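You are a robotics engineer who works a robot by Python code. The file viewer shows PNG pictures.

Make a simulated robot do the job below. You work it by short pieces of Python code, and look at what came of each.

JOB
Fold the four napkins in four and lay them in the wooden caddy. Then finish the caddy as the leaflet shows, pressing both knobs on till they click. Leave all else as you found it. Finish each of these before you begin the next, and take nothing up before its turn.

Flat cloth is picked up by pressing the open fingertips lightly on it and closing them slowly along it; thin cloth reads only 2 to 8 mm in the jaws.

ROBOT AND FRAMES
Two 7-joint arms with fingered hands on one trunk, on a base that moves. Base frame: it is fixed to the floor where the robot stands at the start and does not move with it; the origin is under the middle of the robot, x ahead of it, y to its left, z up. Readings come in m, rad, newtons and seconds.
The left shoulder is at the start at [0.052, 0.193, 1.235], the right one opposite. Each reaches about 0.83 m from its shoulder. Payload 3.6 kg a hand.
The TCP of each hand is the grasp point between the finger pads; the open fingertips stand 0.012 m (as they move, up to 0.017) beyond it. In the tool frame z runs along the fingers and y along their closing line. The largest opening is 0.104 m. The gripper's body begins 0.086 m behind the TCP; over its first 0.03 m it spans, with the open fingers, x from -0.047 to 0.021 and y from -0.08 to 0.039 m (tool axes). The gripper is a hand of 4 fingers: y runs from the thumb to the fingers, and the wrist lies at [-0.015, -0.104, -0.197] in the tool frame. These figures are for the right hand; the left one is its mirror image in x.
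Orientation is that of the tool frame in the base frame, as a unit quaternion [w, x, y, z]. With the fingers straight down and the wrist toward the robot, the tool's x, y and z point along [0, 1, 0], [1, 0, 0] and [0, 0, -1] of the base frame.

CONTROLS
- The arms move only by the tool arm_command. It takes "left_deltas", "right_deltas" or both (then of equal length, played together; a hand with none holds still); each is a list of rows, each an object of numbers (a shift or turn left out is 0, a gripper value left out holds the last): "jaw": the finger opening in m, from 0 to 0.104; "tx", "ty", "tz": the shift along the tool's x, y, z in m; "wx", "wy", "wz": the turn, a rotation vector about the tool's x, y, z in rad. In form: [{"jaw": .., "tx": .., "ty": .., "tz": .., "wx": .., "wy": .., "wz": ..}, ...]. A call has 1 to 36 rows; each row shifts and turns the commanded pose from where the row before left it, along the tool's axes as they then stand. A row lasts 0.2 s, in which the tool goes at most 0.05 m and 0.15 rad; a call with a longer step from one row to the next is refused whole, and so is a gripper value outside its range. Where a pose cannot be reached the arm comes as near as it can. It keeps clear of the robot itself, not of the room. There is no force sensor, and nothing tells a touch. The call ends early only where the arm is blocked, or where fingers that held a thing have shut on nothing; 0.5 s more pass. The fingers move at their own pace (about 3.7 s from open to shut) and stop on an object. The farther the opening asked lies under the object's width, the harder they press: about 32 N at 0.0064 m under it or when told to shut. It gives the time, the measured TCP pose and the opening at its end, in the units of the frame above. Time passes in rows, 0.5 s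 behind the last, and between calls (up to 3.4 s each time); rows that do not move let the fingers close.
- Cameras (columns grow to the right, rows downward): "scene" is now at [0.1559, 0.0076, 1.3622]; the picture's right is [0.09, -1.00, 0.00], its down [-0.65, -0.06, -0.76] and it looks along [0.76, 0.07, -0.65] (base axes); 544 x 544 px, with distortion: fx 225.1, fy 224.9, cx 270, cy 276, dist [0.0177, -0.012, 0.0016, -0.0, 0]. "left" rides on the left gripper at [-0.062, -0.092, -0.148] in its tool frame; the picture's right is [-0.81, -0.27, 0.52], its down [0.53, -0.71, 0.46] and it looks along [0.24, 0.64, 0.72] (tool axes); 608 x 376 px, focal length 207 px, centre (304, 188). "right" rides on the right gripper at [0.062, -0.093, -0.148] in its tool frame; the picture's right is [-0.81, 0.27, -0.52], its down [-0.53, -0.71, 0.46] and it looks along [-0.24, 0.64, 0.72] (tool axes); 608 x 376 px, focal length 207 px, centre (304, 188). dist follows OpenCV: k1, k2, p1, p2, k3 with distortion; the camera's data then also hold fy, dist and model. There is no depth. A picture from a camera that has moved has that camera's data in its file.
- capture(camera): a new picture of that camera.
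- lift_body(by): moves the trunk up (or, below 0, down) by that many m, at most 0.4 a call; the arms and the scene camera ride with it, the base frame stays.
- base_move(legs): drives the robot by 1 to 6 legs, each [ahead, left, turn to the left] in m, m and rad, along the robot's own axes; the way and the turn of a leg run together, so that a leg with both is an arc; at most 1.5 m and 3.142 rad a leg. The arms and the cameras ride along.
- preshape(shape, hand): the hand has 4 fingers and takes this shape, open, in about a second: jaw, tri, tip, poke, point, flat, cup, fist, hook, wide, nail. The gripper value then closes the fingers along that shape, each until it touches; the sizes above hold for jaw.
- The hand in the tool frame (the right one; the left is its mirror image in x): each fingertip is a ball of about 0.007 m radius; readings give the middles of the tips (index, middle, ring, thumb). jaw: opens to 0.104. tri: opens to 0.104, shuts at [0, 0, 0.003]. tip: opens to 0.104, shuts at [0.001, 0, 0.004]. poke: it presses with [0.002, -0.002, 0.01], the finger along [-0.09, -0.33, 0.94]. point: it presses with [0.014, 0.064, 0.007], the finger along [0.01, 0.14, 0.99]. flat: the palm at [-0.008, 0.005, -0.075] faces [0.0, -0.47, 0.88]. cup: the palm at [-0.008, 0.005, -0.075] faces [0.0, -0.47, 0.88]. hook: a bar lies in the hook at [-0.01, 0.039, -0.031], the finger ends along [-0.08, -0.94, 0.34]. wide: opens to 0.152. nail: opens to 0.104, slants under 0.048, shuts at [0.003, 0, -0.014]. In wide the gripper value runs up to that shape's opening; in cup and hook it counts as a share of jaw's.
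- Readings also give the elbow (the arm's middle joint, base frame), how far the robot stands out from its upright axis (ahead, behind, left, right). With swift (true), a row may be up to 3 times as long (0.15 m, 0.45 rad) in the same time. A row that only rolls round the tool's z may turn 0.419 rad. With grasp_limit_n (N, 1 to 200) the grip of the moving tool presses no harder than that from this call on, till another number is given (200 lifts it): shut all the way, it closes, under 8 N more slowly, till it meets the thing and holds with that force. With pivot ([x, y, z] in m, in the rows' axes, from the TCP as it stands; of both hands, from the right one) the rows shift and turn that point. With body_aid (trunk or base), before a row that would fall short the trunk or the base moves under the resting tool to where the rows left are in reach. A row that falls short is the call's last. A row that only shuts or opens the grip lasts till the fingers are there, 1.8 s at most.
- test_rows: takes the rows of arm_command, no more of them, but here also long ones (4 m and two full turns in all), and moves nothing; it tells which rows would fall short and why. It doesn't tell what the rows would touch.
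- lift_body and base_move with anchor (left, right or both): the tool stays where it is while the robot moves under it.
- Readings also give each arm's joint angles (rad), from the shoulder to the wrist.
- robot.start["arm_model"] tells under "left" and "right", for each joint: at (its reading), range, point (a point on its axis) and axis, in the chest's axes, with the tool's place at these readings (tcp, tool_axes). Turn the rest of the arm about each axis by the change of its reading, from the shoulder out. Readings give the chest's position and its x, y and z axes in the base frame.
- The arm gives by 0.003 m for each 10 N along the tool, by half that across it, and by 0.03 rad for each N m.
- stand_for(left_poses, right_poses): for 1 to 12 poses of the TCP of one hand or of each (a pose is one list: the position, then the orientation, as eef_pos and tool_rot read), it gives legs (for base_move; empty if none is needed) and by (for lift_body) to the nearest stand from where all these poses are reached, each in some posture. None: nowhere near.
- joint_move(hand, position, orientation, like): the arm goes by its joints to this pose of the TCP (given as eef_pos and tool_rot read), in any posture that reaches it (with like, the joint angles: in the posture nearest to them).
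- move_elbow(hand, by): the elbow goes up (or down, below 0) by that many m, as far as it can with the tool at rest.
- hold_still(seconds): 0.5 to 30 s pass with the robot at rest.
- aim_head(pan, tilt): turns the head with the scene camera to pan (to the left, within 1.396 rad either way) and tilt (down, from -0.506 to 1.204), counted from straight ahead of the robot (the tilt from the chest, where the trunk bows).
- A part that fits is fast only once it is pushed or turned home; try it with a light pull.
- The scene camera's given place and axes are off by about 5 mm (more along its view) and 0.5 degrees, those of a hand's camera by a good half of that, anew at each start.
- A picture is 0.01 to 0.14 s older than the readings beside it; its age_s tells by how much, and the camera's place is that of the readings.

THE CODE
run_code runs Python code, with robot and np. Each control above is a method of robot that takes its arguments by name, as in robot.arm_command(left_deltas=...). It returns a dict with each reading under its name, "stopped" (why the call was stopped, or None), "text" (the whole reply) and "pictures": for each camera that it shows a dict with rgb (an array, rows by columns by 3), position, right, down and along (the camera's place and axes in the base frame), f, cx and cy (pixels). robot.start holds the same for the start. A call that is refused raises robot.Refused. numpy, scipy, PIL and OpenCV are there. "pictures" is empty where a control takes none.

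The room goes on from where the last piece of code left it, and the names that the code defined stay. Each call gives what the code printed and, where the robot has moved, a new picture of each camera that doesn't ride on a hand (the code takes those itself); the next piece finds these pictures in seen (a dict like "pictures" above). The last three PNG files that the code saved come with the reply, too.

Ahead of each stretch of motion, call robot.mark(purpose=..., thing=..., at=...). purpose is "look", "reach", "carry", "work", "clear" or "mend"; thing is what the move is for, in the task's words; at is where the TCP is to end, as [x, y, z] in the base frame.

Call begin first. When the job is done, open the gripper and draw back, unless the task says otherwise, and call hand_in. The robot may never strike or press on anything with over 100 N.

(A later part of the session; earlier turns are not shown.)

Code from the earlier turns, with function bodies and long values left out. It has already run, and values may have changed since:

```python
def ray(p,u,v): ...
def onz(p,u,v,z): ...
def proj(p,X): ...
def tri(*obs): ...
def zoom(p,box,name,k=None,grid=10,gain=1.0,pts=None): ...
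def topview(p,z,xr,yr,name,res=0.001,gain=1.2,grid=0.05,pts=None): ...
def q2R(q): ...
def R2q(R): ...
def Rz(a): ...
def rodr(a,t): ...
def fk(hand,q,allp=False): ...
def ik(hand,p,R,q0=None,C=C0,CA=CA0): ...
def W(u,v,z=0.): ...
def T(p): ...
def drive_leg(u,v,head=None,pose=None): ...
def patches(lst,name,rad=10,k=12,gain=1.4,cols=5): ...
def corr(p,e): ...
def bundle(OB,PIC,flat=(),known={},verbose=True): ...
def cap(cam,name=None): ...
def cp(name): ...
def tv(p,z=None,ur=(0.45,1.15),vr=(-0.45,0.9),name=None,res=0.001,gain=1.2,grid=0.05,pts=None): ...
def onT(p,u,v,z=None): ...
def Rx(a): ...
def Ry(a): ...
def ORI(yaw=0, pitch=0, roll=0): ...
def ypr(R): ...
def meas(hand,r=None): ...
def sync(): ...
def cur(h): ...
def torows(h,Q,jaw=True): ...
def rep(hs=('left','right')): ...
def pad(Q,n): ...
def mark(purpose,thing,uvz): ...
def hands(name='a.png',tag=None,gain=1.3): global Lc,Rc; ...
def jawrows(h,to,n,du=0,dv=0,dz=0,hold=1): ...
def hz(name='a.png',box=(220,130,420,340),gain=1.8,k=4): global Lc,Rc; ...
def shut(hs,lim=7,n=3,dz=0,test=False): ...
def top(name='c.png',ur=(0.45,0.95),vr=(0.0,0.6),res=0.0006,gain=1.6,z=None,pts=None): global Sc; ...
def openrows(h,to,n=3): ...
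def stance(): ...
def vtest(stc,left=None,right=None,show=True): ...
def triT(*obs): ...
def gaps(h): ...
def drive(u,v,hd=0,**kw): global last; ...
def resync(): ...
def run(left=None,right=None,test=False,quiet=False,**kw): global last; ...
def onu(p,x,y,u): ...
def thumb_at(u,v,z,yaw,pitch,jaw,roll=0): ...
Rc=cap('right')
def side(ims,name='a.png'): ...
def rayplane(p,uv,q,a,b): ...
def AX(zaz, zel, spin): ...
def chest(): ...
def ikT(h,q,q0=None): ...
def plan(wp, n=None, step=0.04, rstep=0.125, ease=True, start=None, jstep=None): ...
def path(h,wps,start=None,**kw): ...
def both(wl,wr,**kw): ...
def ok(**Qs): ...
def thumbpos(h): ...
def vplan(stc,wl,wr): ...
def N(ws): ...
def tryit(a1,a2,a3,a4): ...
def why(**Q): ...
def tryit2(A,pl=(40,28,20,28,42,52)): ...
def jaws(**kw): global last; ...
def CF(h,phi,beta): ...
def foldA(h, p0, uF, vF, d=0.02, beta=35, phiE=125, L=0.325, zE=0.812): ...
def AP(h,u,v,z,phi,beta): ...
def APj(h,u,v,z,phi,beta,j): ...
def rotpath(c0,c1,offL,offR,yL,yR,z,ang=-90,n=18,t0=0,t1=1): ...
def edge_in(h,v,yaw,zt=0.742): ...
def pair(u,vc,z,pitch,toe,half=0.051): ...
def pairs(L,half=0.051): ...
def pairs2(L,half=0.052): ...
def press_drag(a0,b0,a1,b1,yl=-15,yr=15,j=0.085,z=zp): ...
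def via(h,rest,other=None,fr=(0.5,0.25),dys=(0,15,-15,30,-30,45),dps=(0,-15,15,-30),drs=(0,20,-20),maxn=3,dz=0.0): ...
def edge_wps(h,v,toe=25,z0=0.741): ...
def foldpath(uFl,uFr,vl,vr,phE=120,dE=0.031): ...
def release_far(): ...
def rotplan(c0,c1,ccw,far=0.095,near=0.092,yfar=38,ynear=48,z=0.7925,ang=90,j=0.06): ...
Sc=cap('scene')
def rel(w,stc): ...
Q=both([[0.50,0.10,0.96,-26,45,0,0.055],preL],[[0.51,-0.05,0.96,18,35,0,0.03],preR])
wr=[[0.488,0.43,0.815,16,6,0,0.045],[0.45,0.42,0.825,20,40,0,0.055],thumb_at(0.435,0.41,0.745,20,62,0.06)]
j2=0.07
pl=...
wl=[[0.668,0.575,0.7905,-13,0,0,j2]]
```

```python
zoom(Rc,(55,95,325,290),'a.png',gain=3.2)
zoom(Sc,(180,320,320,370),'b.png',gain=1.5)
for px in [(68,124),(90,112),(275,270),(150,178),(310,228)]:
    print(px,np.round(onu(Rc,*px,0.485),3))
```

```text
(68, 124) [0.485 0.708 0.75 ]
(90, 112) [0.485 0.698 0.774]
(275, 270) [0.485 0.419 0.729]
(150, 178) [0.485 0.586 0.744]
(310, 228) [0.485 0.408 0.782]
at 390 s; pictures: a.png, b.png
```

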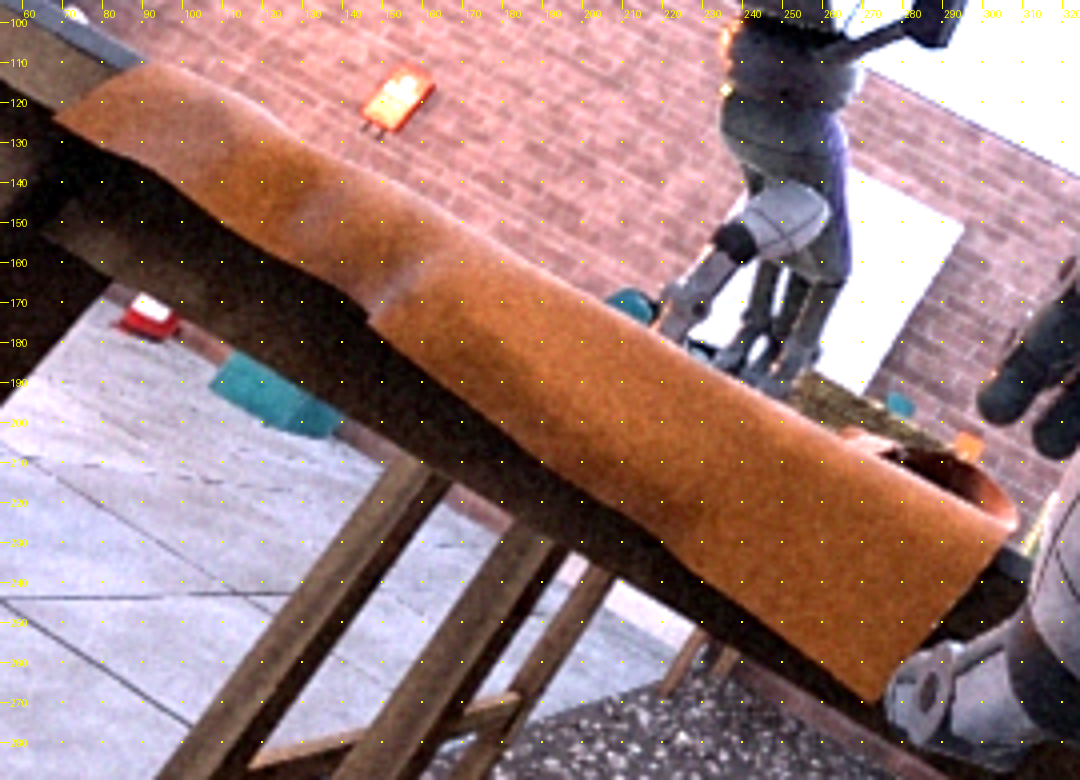

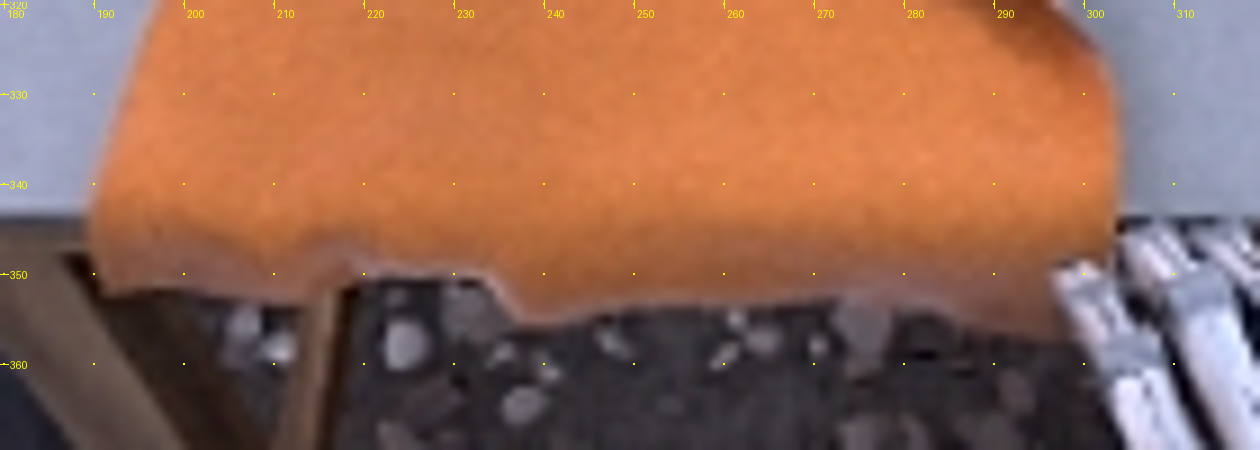

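```python
wl=[[0.688,0.578,0.7905,-6,0,0,j2]]
mark('work','orange napkin',wl[-1])
run(left=path('left',wl,step=0.012))
hands(gain=1.7);top(ur=(0.35,0.85),vr=(0.3,0.8))
zoom(Rc,(55,95,325,290),'a.png',gain=3.2)
```

```text
t 391.2
left at [0.6887 0.577  0.7923] [-6.2  0.2  0.1] w 0.0691 | err mm [ 0.7 -1.   1.8] tips [[0.0411, 0.0041], [0.0418, 0.0037], [0.0422, 0.0012], [-0.0438, 0.0027]]
at 392 s; pictures: scene, c.png, a.png
```

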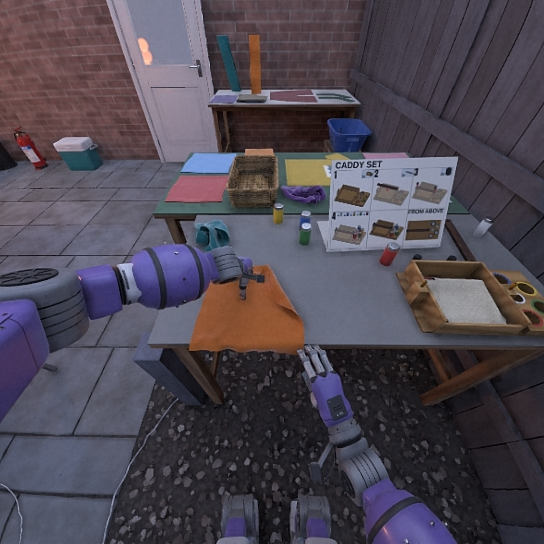

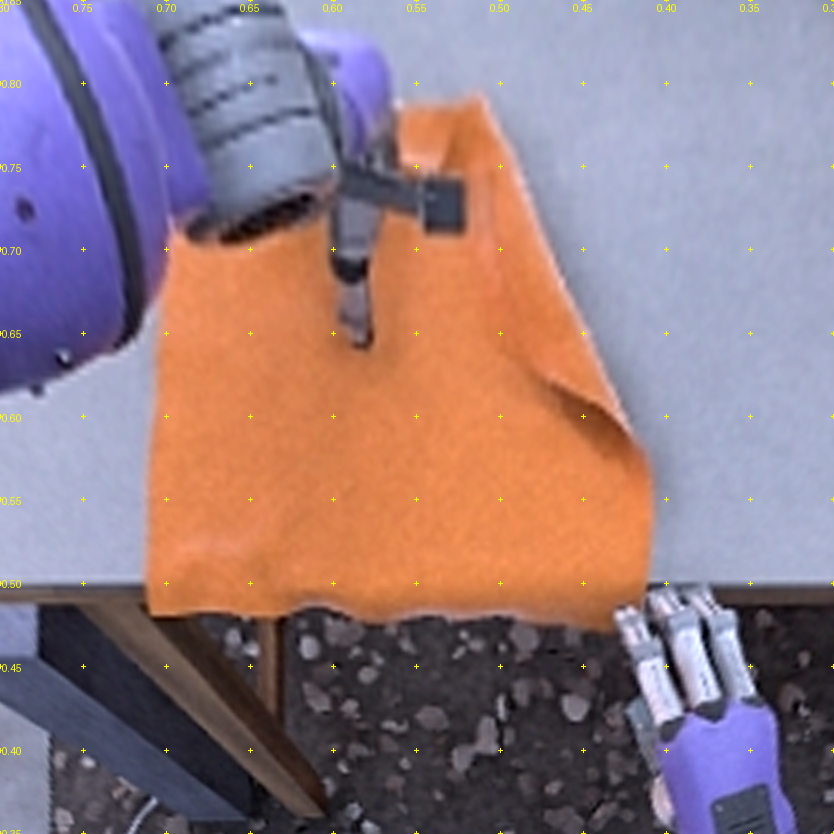

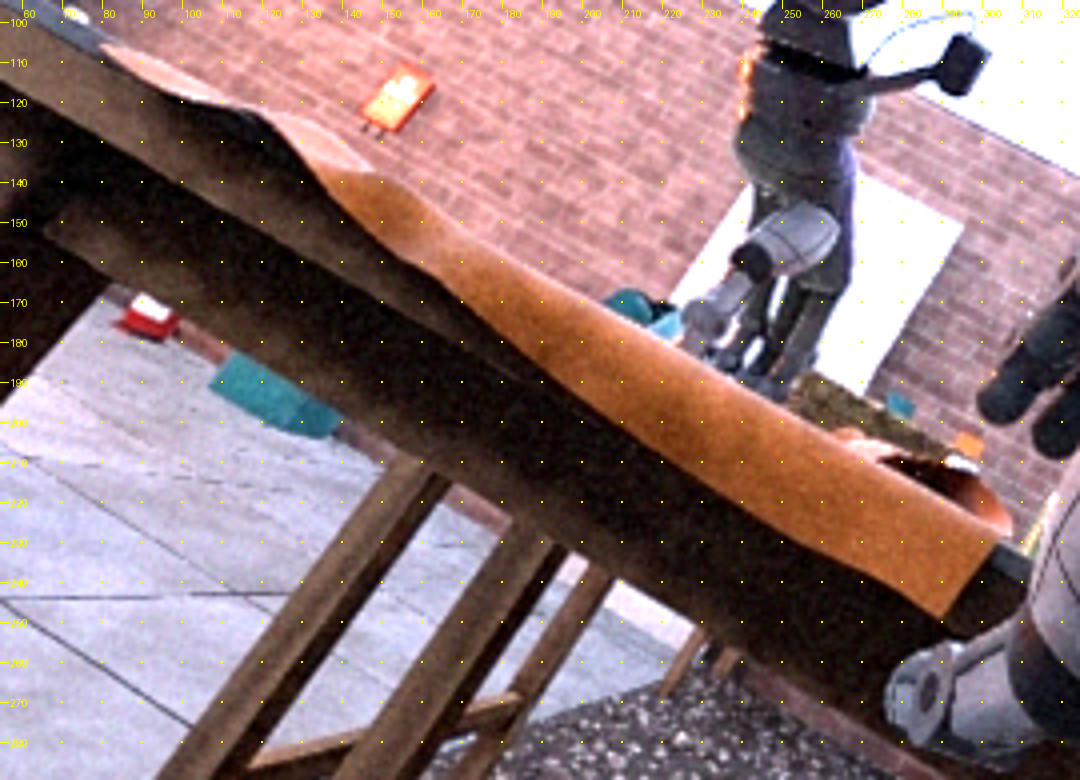

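```python
wl=[[0.685,0.578,0.7905,2,0,0,j2]]
mark('work','orange napkin',wl[-1])
run(left=path('left',wl,step=0.012),quiet=True)
ew=edge_wps('left',0.692)
wl=[[0.678,0.582,0.82,0,3,0,j2],[0.56,0.66,0.86,-15,25,0,0.065],ew[0],thumb_at(0.445,0.70,0.745,-25,62,0.06)]
mark('reach','orange napkin',wl[-1])
run(left=path('left',wl))
hands(gain=1.7);top(ur=(0.35,0.85),vr=(0.3,0.8))
```

```text
t 395.7
left at [0.4583 0.6937 0.779 ] [-25.3  62.1  -0. ] w 0.0605 | err mm [-0.2  0.  -0.3] tips [[0.0369, 0.0035], [0.0369, 0.0041], [0.0381, 0.0011], [-0.0379, 0.0031]]
at 396 s; pictures: scene, a.png, c.png
```

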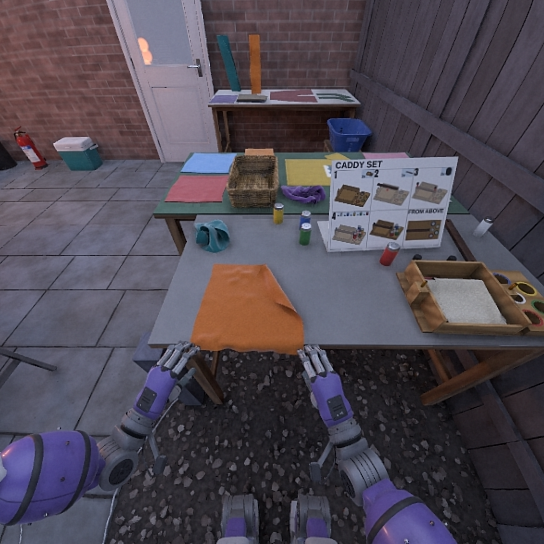

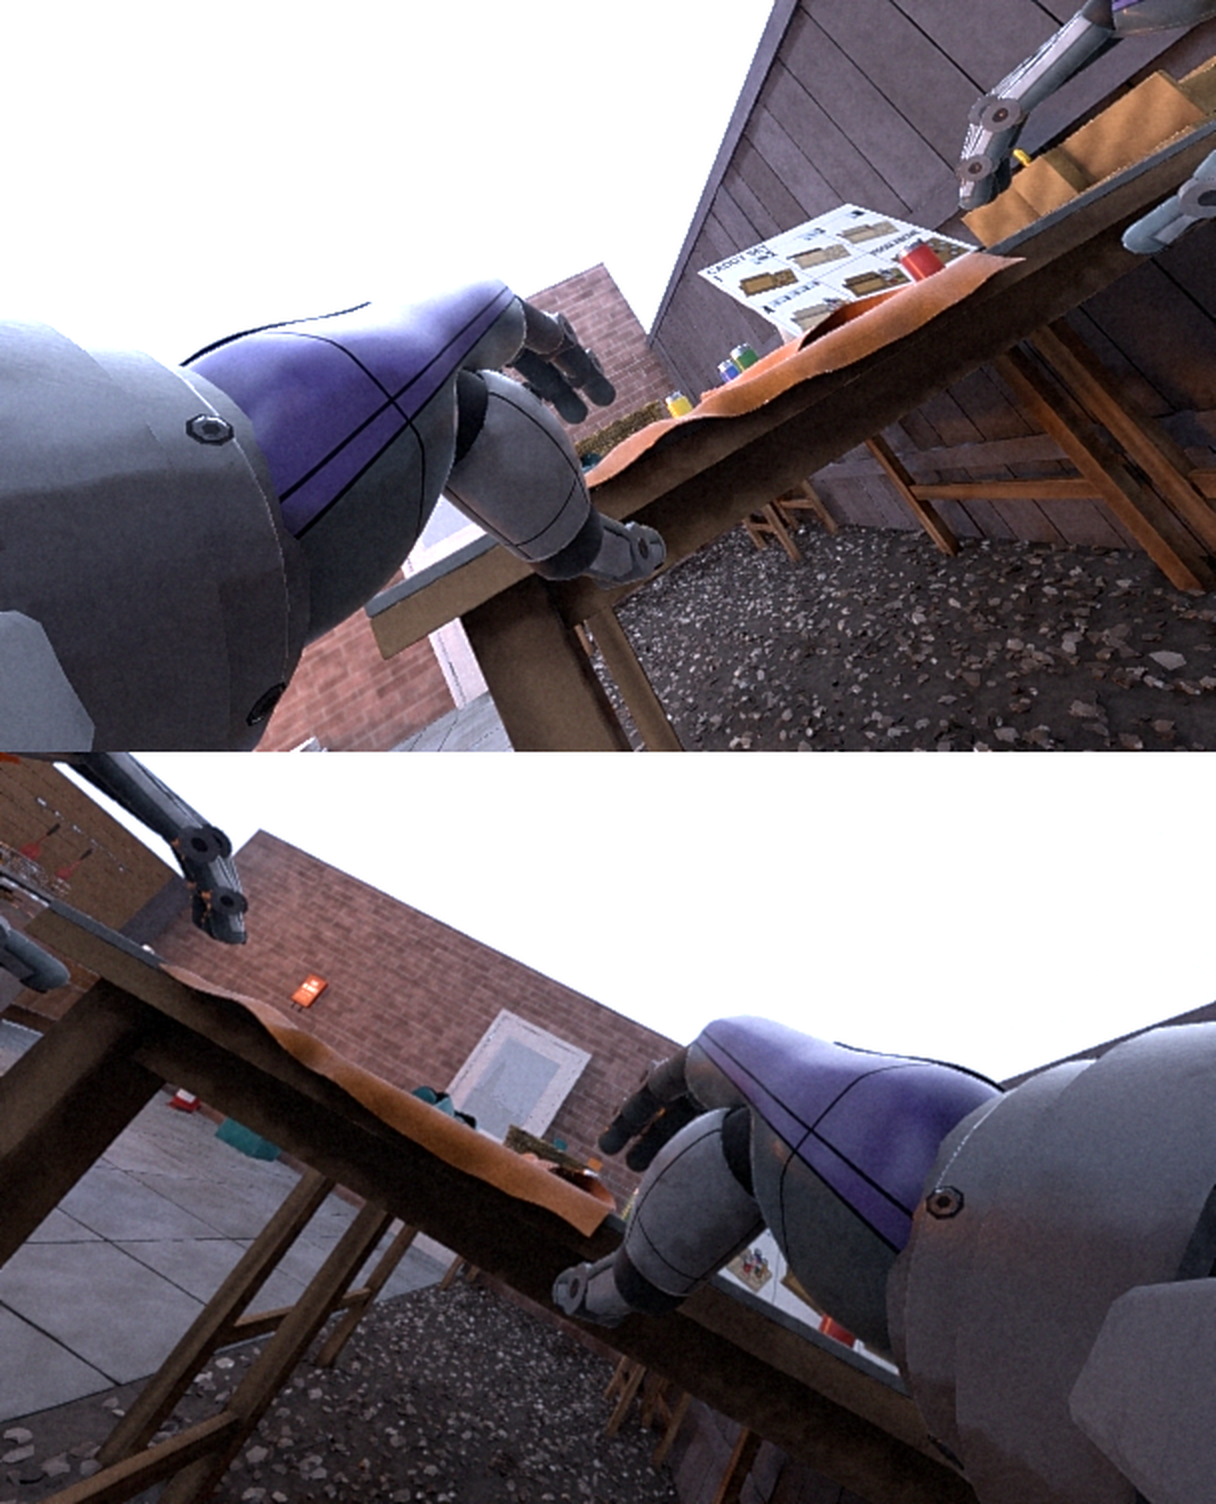

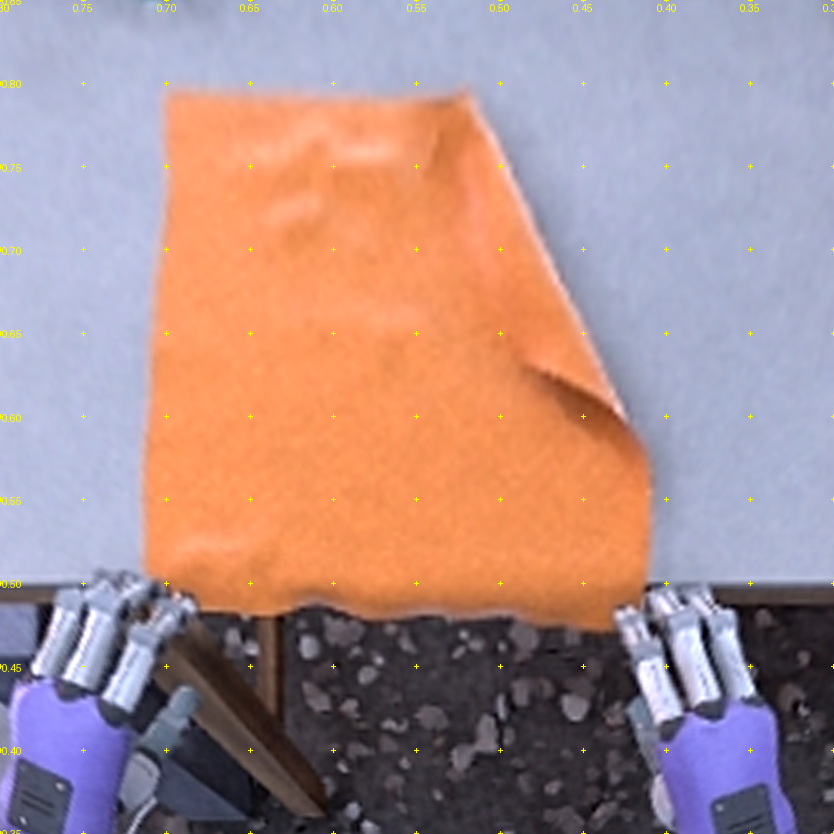

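```python
def ew2(h,v,toe=25):
    y=-toe if h=='left' else toe
    return [thumb_at(0.488,v,0.745,y,62,0.056),thumb_at(0.490,v,0.758,y,62,0.047),thumb_at(0.489,v,0.769,y,61,0.038),thumb_at(0.488,v,0.777,y,60,0.03)]
wl=ew2('left',0.695);wr=ew2('right',0.428)
mark('reach','orange napkin',wr[-1])
run(**both(wl,wr,step=0.018,jstep=0.006),quiet=True)
shut(['left','right'],7,3)
print(gaps('left'),gaps('right'))
hands(gain=1.7);top(ur=(0.35,0.85),vr=(0.3,0.8))
```

```text
t 400.0
left at [0.4955 0.6917 0.7976] [-25.6  60.3   0.4] w 0.0 | err mm [-0.2  0.3 -0.2] tips [[0.0038, 0.0045], [0.0024, 0.0044], [0.0002, -0.0005], [-0.0072, 0.004]]
right at [0.4949 0.4318 0.796 ] [24.8 59.6 -0. ] w 0.0 | err mm [-0.8  0.2 -1.8] tips [[0.003, 0.0046], [0.0013, 0.0043], [0.0, 0.0011], [-0.0098, 0.0056]]
[0.011  0.0096 0.0074] [0.0128 0.0111 0.0098]
at 400 s; pictures: scene, a.png, c.png
```

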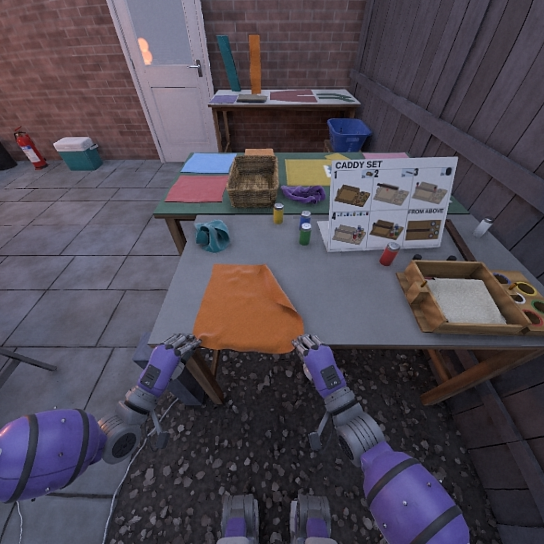

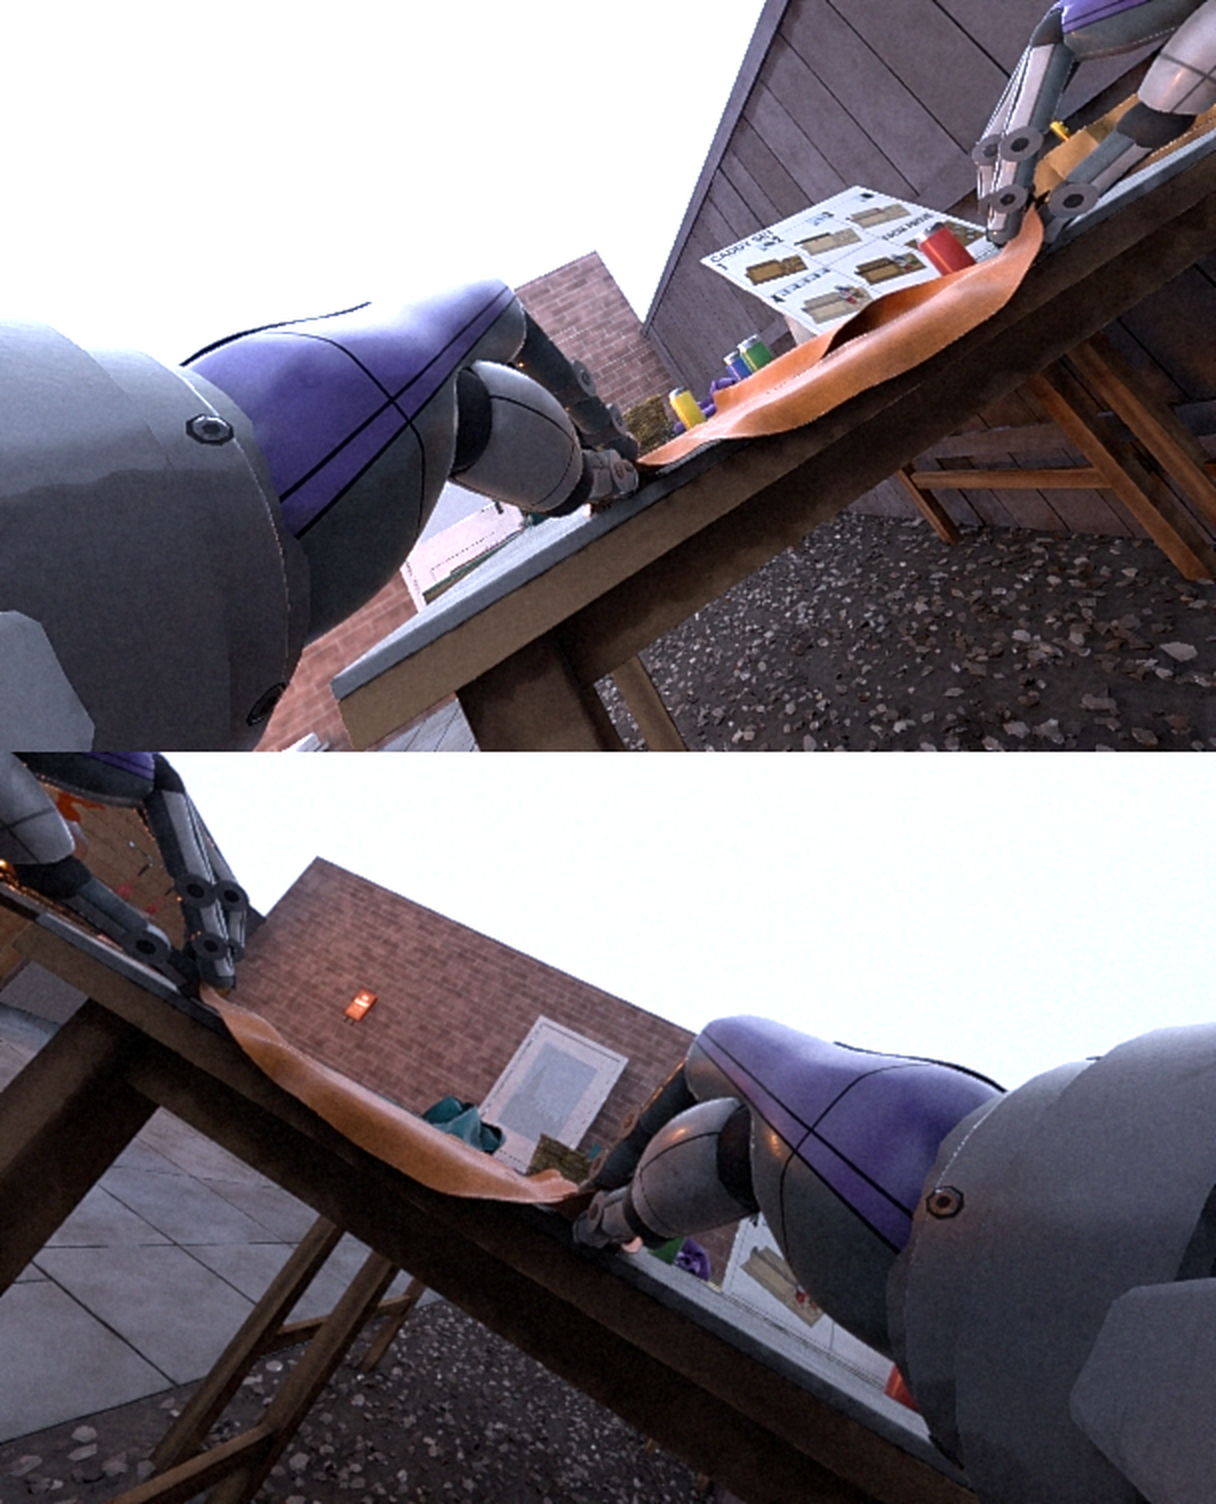

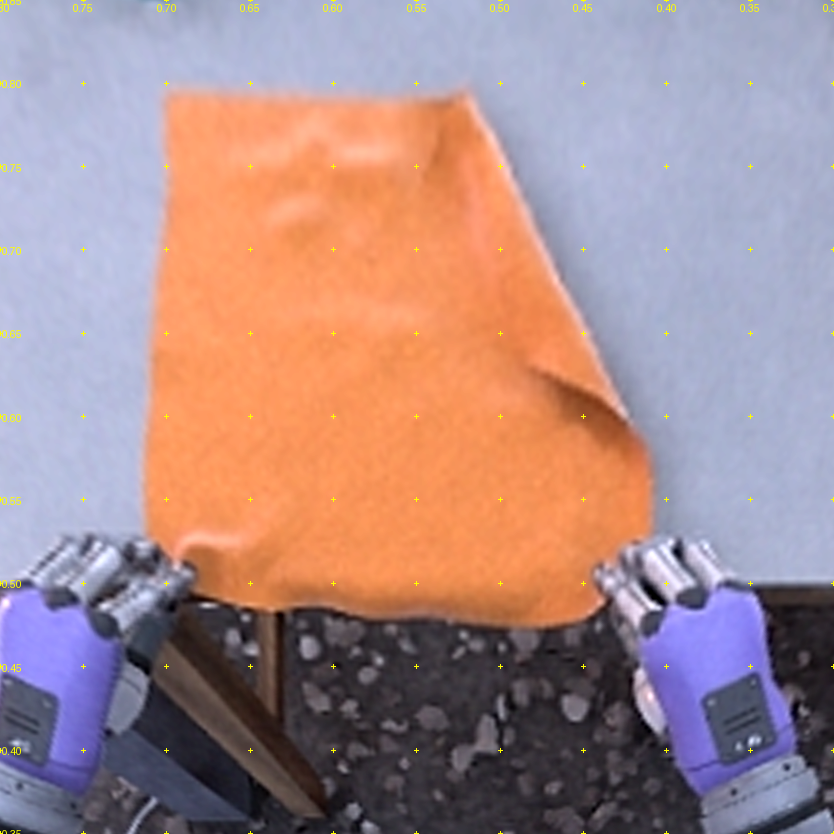

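```python
hw=0.138
L=[(0.51,0.558,0.85,56,25,25),(0.60,0.53,1.0,50,25,25),(0.68,0.495,1.135,48,25,25)]
wl,wr=pairs2(L,half=hw)
wl[0][1]-=0.004;wr[0][1]+=0.004
mark('work','orange napkin',wr[-1])
run(**both(wl,wr,step=0.035))
print(gaps('left'),gaps('right'))
hands(gain=1.4)
```

```text
t 404.2
left at [0.68   0.633  1.1342] [-25.   48.2   0. ] w 0.0 | err mm [ 0.   0.  -0.8] tips [[0.004, 0.0049], [0.0024, 0.0044], [0.0002, -0.0005], [-0.0061, 0.0038]]
right at [0.6805 0.3566 1.1336] [24.7 48.3  0.3] w 0.0 | err mm [ 0.5 -0.4 -1.4] tips [[0.0019, 0.0038], [-0.0002, 0.0054], [0.0, 0.0011], [-0.0105, 0.0054]]
[0.0101 0.0085 0.0063] [0.0124 0.0103 0.0105]
at 405 s; pictures: scene, a.png
```

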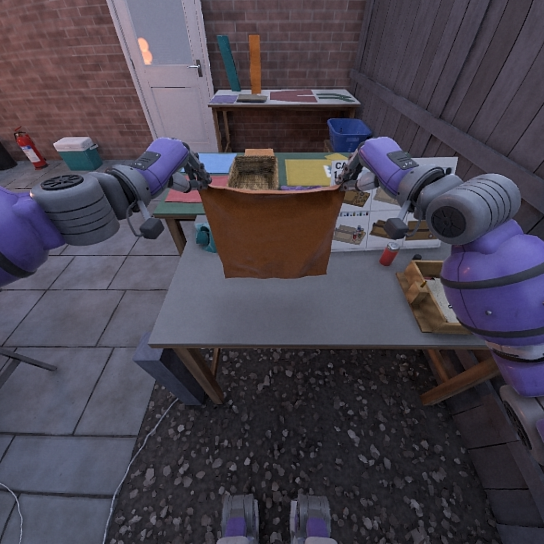

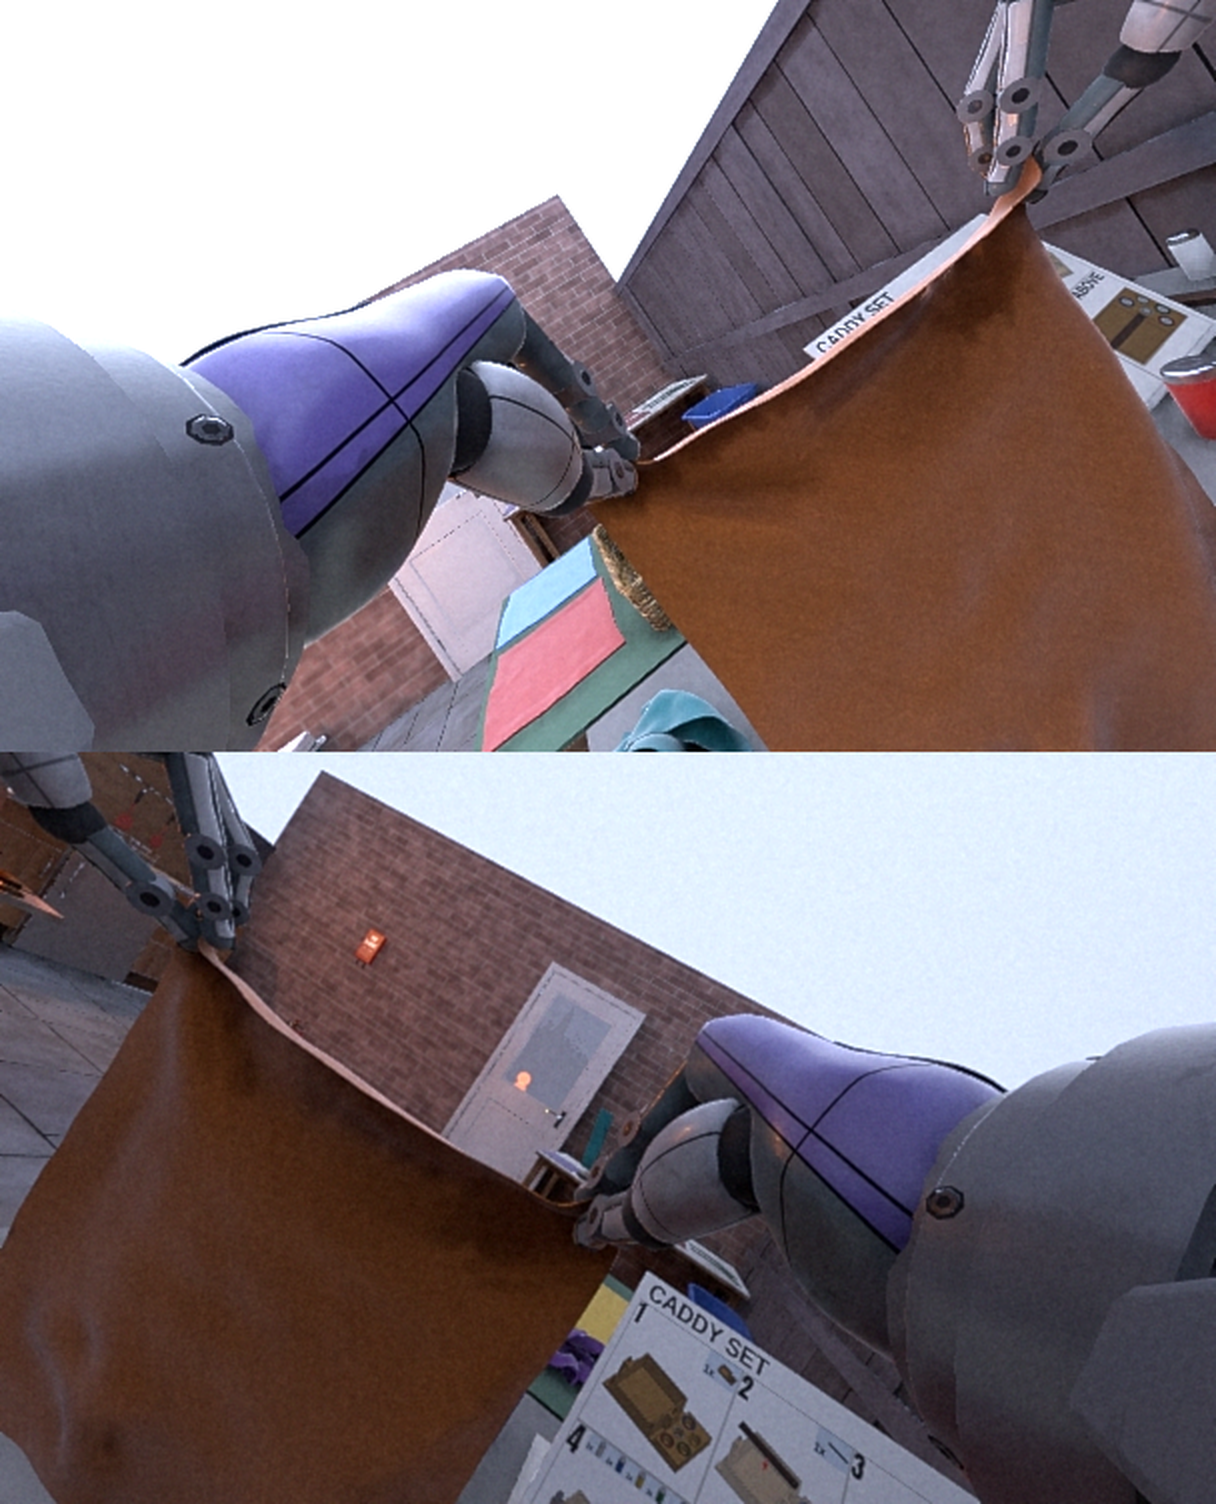

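```python
L=[(0.675,0.49,1.105,48,25,25),(0.585,0.487,1.01,48,25,25),(0.455,0.483,0.89,55,25,25)]
wl,wr=pairs2(L,half=0.14)
mark('work','orange napkin',wr[-1])
run(**both(wl,wr,step=0.028))
print(gaps('left'),gaps('right'))
hands(gain=1.4);top(ur=(0.4,0.85),vr=(0.25,0.72))
```

```text
t 409.5
left at [0.4547 0.6229 0.8895] [-25.3  54.9   0.4] w 0.0 | err mm [-0.3 -0.1 -0.5] tips [[0.0039, 0.0039], [0.0024, 0.0044], [0.0002, -0.0005], [-0.0061, 0.0038]]
right at [0.4552 0.3429 0.8888] [25.  55.1 -0.2] w 0.0 | err mm [ 0.2 -0.1 -1.2] tips [[0.0019, 0.0038], [-0.0002, 0.0054], [0.0, 0.0011], [-0.0105, 0.0054]]
[0.01   0.0085 0.0063] [0.0124 0.0103 0.0105]
at 410 s; pictures: scene, a.png, c.png
```

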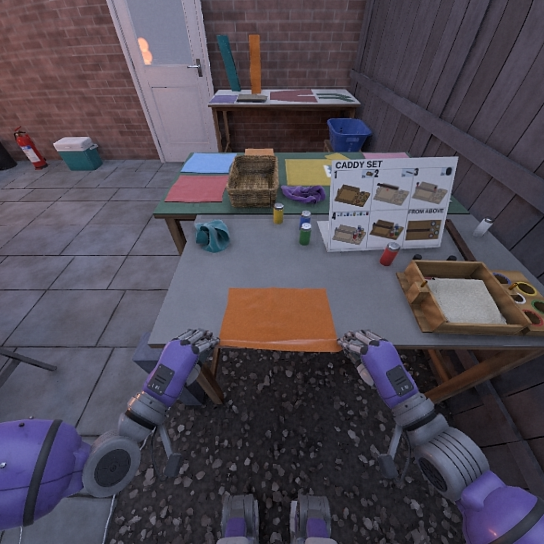

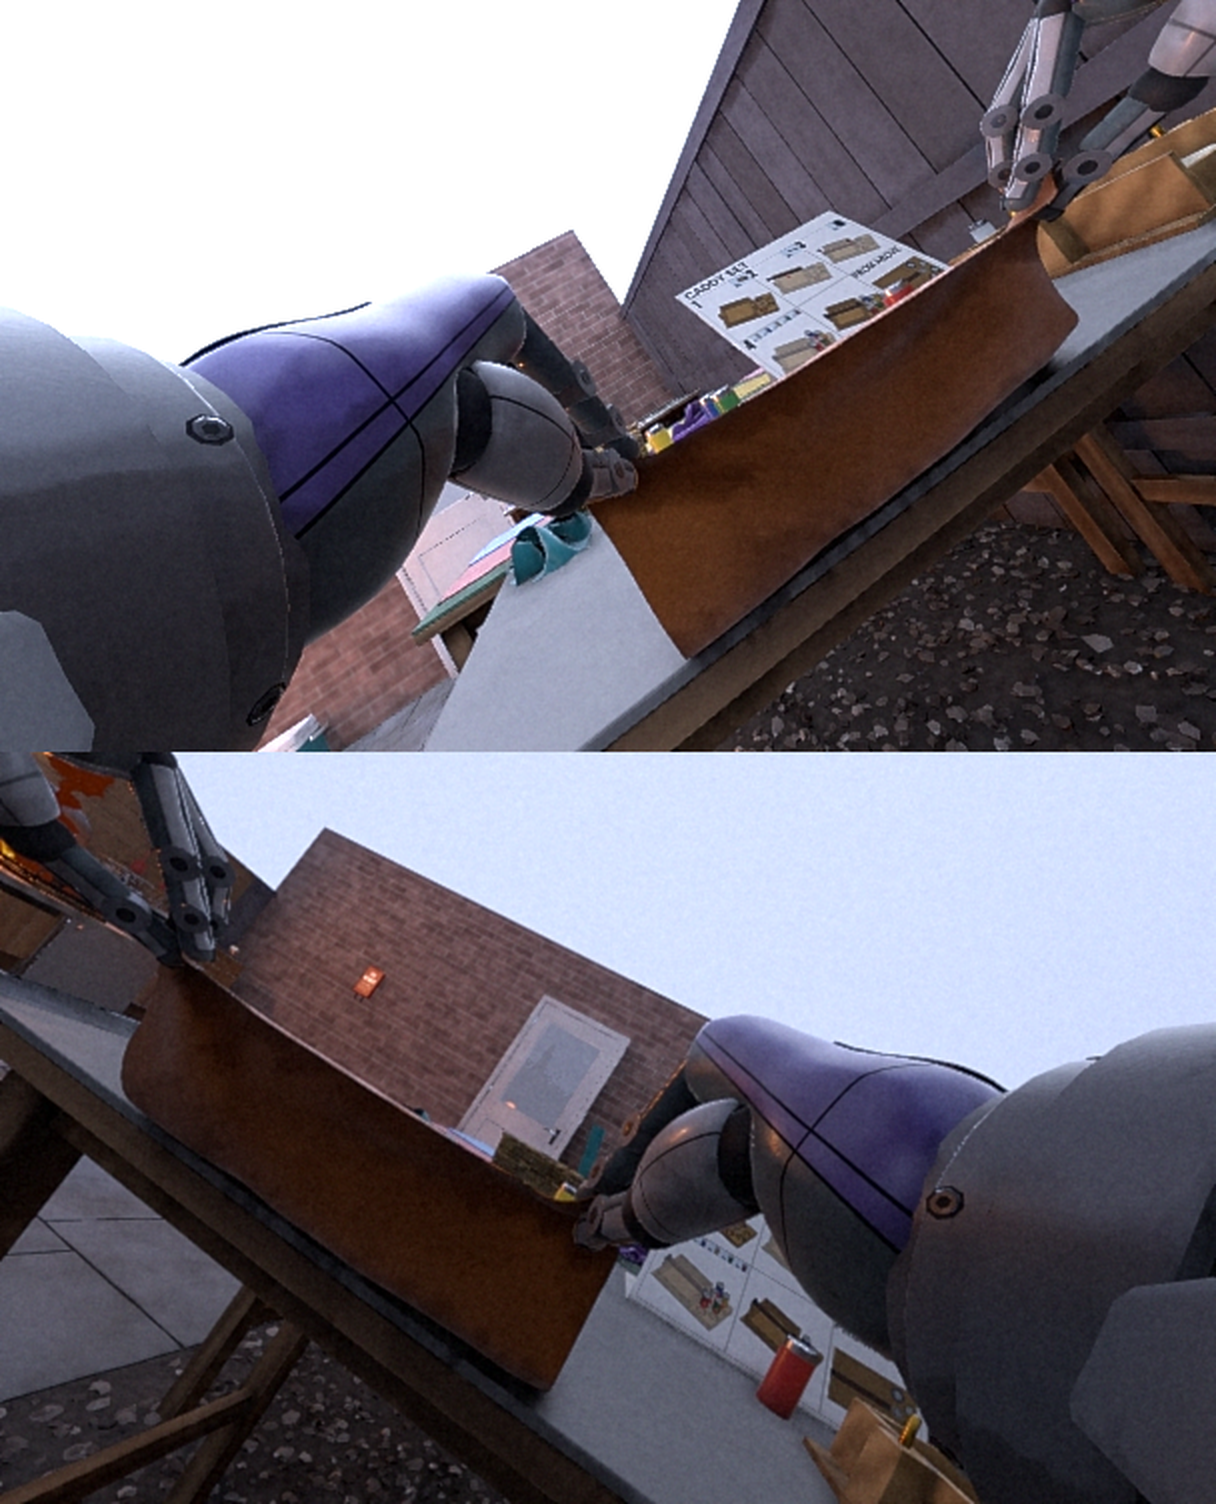

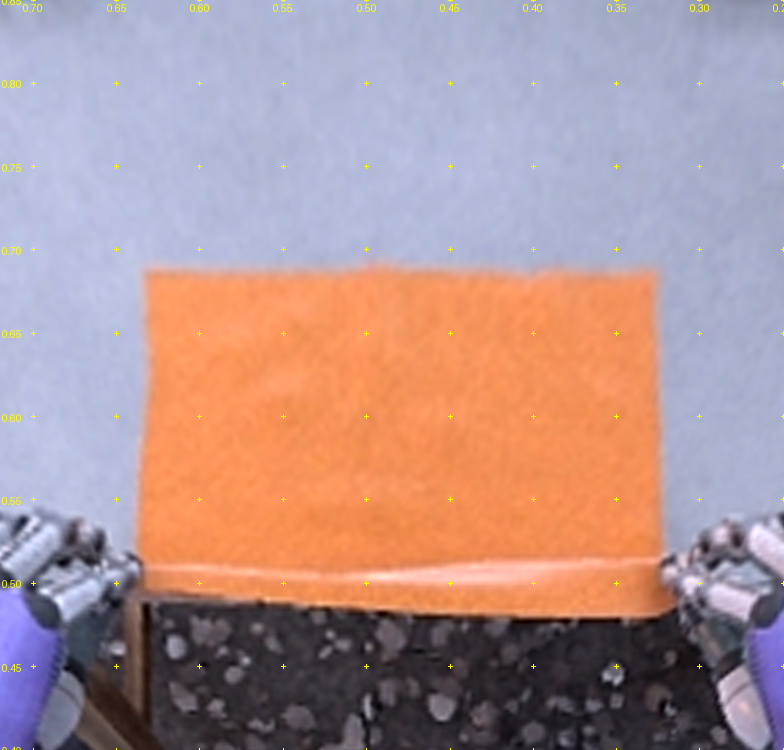

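```python
wl,wr=foldpath(0.688+0.013,0.688,0.619,0.341,phE=123)
print(np.round(wl,3));print(np.round(wr,3))
wl=wl[1:];wr=wr[1:]
Q=both(wl,wr,step=0.022);print(len(Q['left']),ok(**Q))
print(np.round(Q['right'][:,:6],3))
```

```text
Traceback (most recent call last):
  File "code193", line 2, in <module>
    print(np.round(wl,3));print(np.round(wr,3))
          ~~~~~~~~^^^^^^
TypeError: unsupported operand type(s) for *: 'NoneType' and 'float'
at 410 s; pictures: none, as the robot has not moved
```

```python
wl,wr=foldpath(0.688+0.013,0.688,0.619,0.341,phE=123)
print(np.round([w[:6] for w in wl],3));print(np.round([w[:6] for w in wr],3))
Q=both(wl[1:],wr[1:],step=0.022);print(len(Q['left']),ok(**Q))
print(np.round(Q['right'][:,:6],3))
```

```text
[[  0.473   0.622   0.895   0.     25.    -25.   ]
 [  0.539   0.621   0.924   0.      2.    -22.   ]
 [  0.601   0.62    0.875  -0.    -16.    -19.   ]
 [  0.639   0.619   0.838   0.    -29.    -17.   ]
 [  0.67    0.619   0.812   0.    -33.    -15.   ]]
[[  0.46    0.343   0.895   0.     25.     25.   ]
 [  0.526   0.342   0.924   0.      2.     22.   ]
 [  0.588   0.341   0.875   0.    -16.     19.   ]
 [  0.626   0.341   0.838   0.    -29.     17.   ]
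 [  0.657   0.341   0.812  -0.    -33.     15.   ]]
19 True
[[ 4.5500e-01  3.4300e-01  8.9200e-01  2.3612e+01  5.4078e+01  1.3590e+00]
 [ 4.5700e-01  3.4300e-01  8.9700e-01  1.9859e+01  5.1193e+01  5.0180e+00]
 [ 4.6100e-01  3.4300e-01  9.0400e-01  1.4782e+01  4.6089e+01  9.9080e+00]
 [ 4.6600e-01  3.4300e-01  9.1100e-01  1.0330e+01  3.9884e+01  1.4096e+01]
 [ 4.7300e-01  3.4300e-01  9.1600e-01  6.9560e+00  3.3403e+01  1.7149e+01]
 [ 4.8200e-01  3.4300e-01  9.2000e-01  4.3940e+00  2.6719e+01  1.9332e+01]
 [ 4.9200e-01  3.4200e-01  9.2200e-01  2.4800e+00  1.9880e+01  2.0811e+01]
 [ 5.0400e-01  3.4200e-01  9.2400e-01  1.1140e+00  1.2922e+01  2.1690e+01]
 [ 5.1800e-01  3.4200e-01  9.2400e-01  2.5600e-01  5.8790e+00  2.2030e+01]
 [ 5.3400e-01  3.4200e-01  9.2200e-01 -9.8000e-02 -1.1670e+00  2.1789e+01]
 [ 5.5200e-01  3.4200e-01  9.0900e-01 -1.0300e-01 -6.2940e+00  2.0981e+01]
 [ 5.6800e-01  3.4200e-01  8.9400e-01 -4.3000e-02 -1.0368e+01  2.0106e+01]
 [ 5.8300e-01  3.4100e-01  8.7900e-01 -1.0000e-03 -1.4599e+01  1.9239e+01]
 [ 5.9900e-01  3.4100e-01  8.6400e-01 -1.7000e-02 -2.0103e+01  1.8422e+01]
 [ 6.1500e-01  3.4100e-01  8.4900e-01 -4.0000e-02 -2.5961e+01  1.7613e+01]
 [ 6.3100e-01  3.4100e-01  8.3400e-01  2.7000e-02 -2.9829e+01  1.6743e+01]
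 [ 6.4500e-01  3.4100e-01  8.2200e-01  3.5000e-02 -3.1998e+01  1.5824e+01]
 [ 6.5400e-01  3.4100e-01  8.1400e-01  9.0000e-03 -3.2830e+01  1.5210e+01]
 [ 6.5700e-01  3.4100e-01  8.1200e-01 -0.0000e+00 -3.3000e+01  1.5000e+01]]
at 410 s; pictures: scene
```

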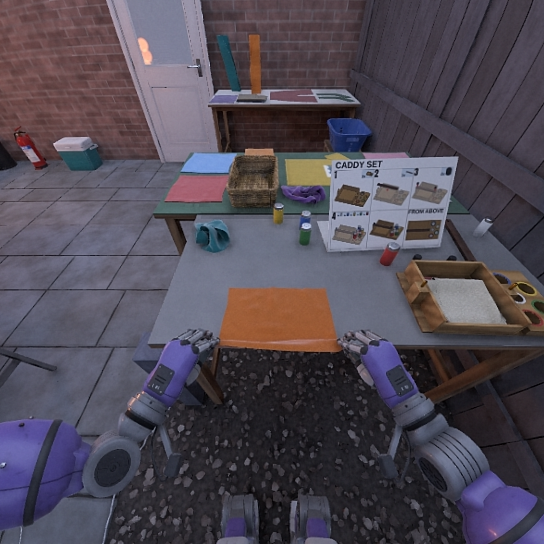

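```python
mark('work','orange napkin',wr[-1])
run(**Q)
print(gaps('left'),gaps('right'))
hands(gain=1.4);top(ur=(0.4,0.85),vr=(0.25,0.72))
```

```text
t 414.0
left at [0.6695 0.6188 0.8112] [ -0.2 -33.1 -15.1] w 0.0 | err mm [-0.5 -0.2 -0.8] tips [[0.003, 0.0044], [0.0024, 0.0044], [0.0002, -0.0005], [-0.0053, 0.0035]]
right at [0.6577 0.3406 0.8115] [ -0.1 -32.9  15. ] w 0.0 | err mm [ 0.7 -0.4 -0.5] tips [[0.0044, 0.0039], [0.0011, 0.0049], [0.0, 0.0011], [-0.0093, 0.0047]]
[0.0083 0.0077 0.0055] [0.0137 0.0104 0.0093]
at 414 s; pictures: scene, a.png, c.png
```

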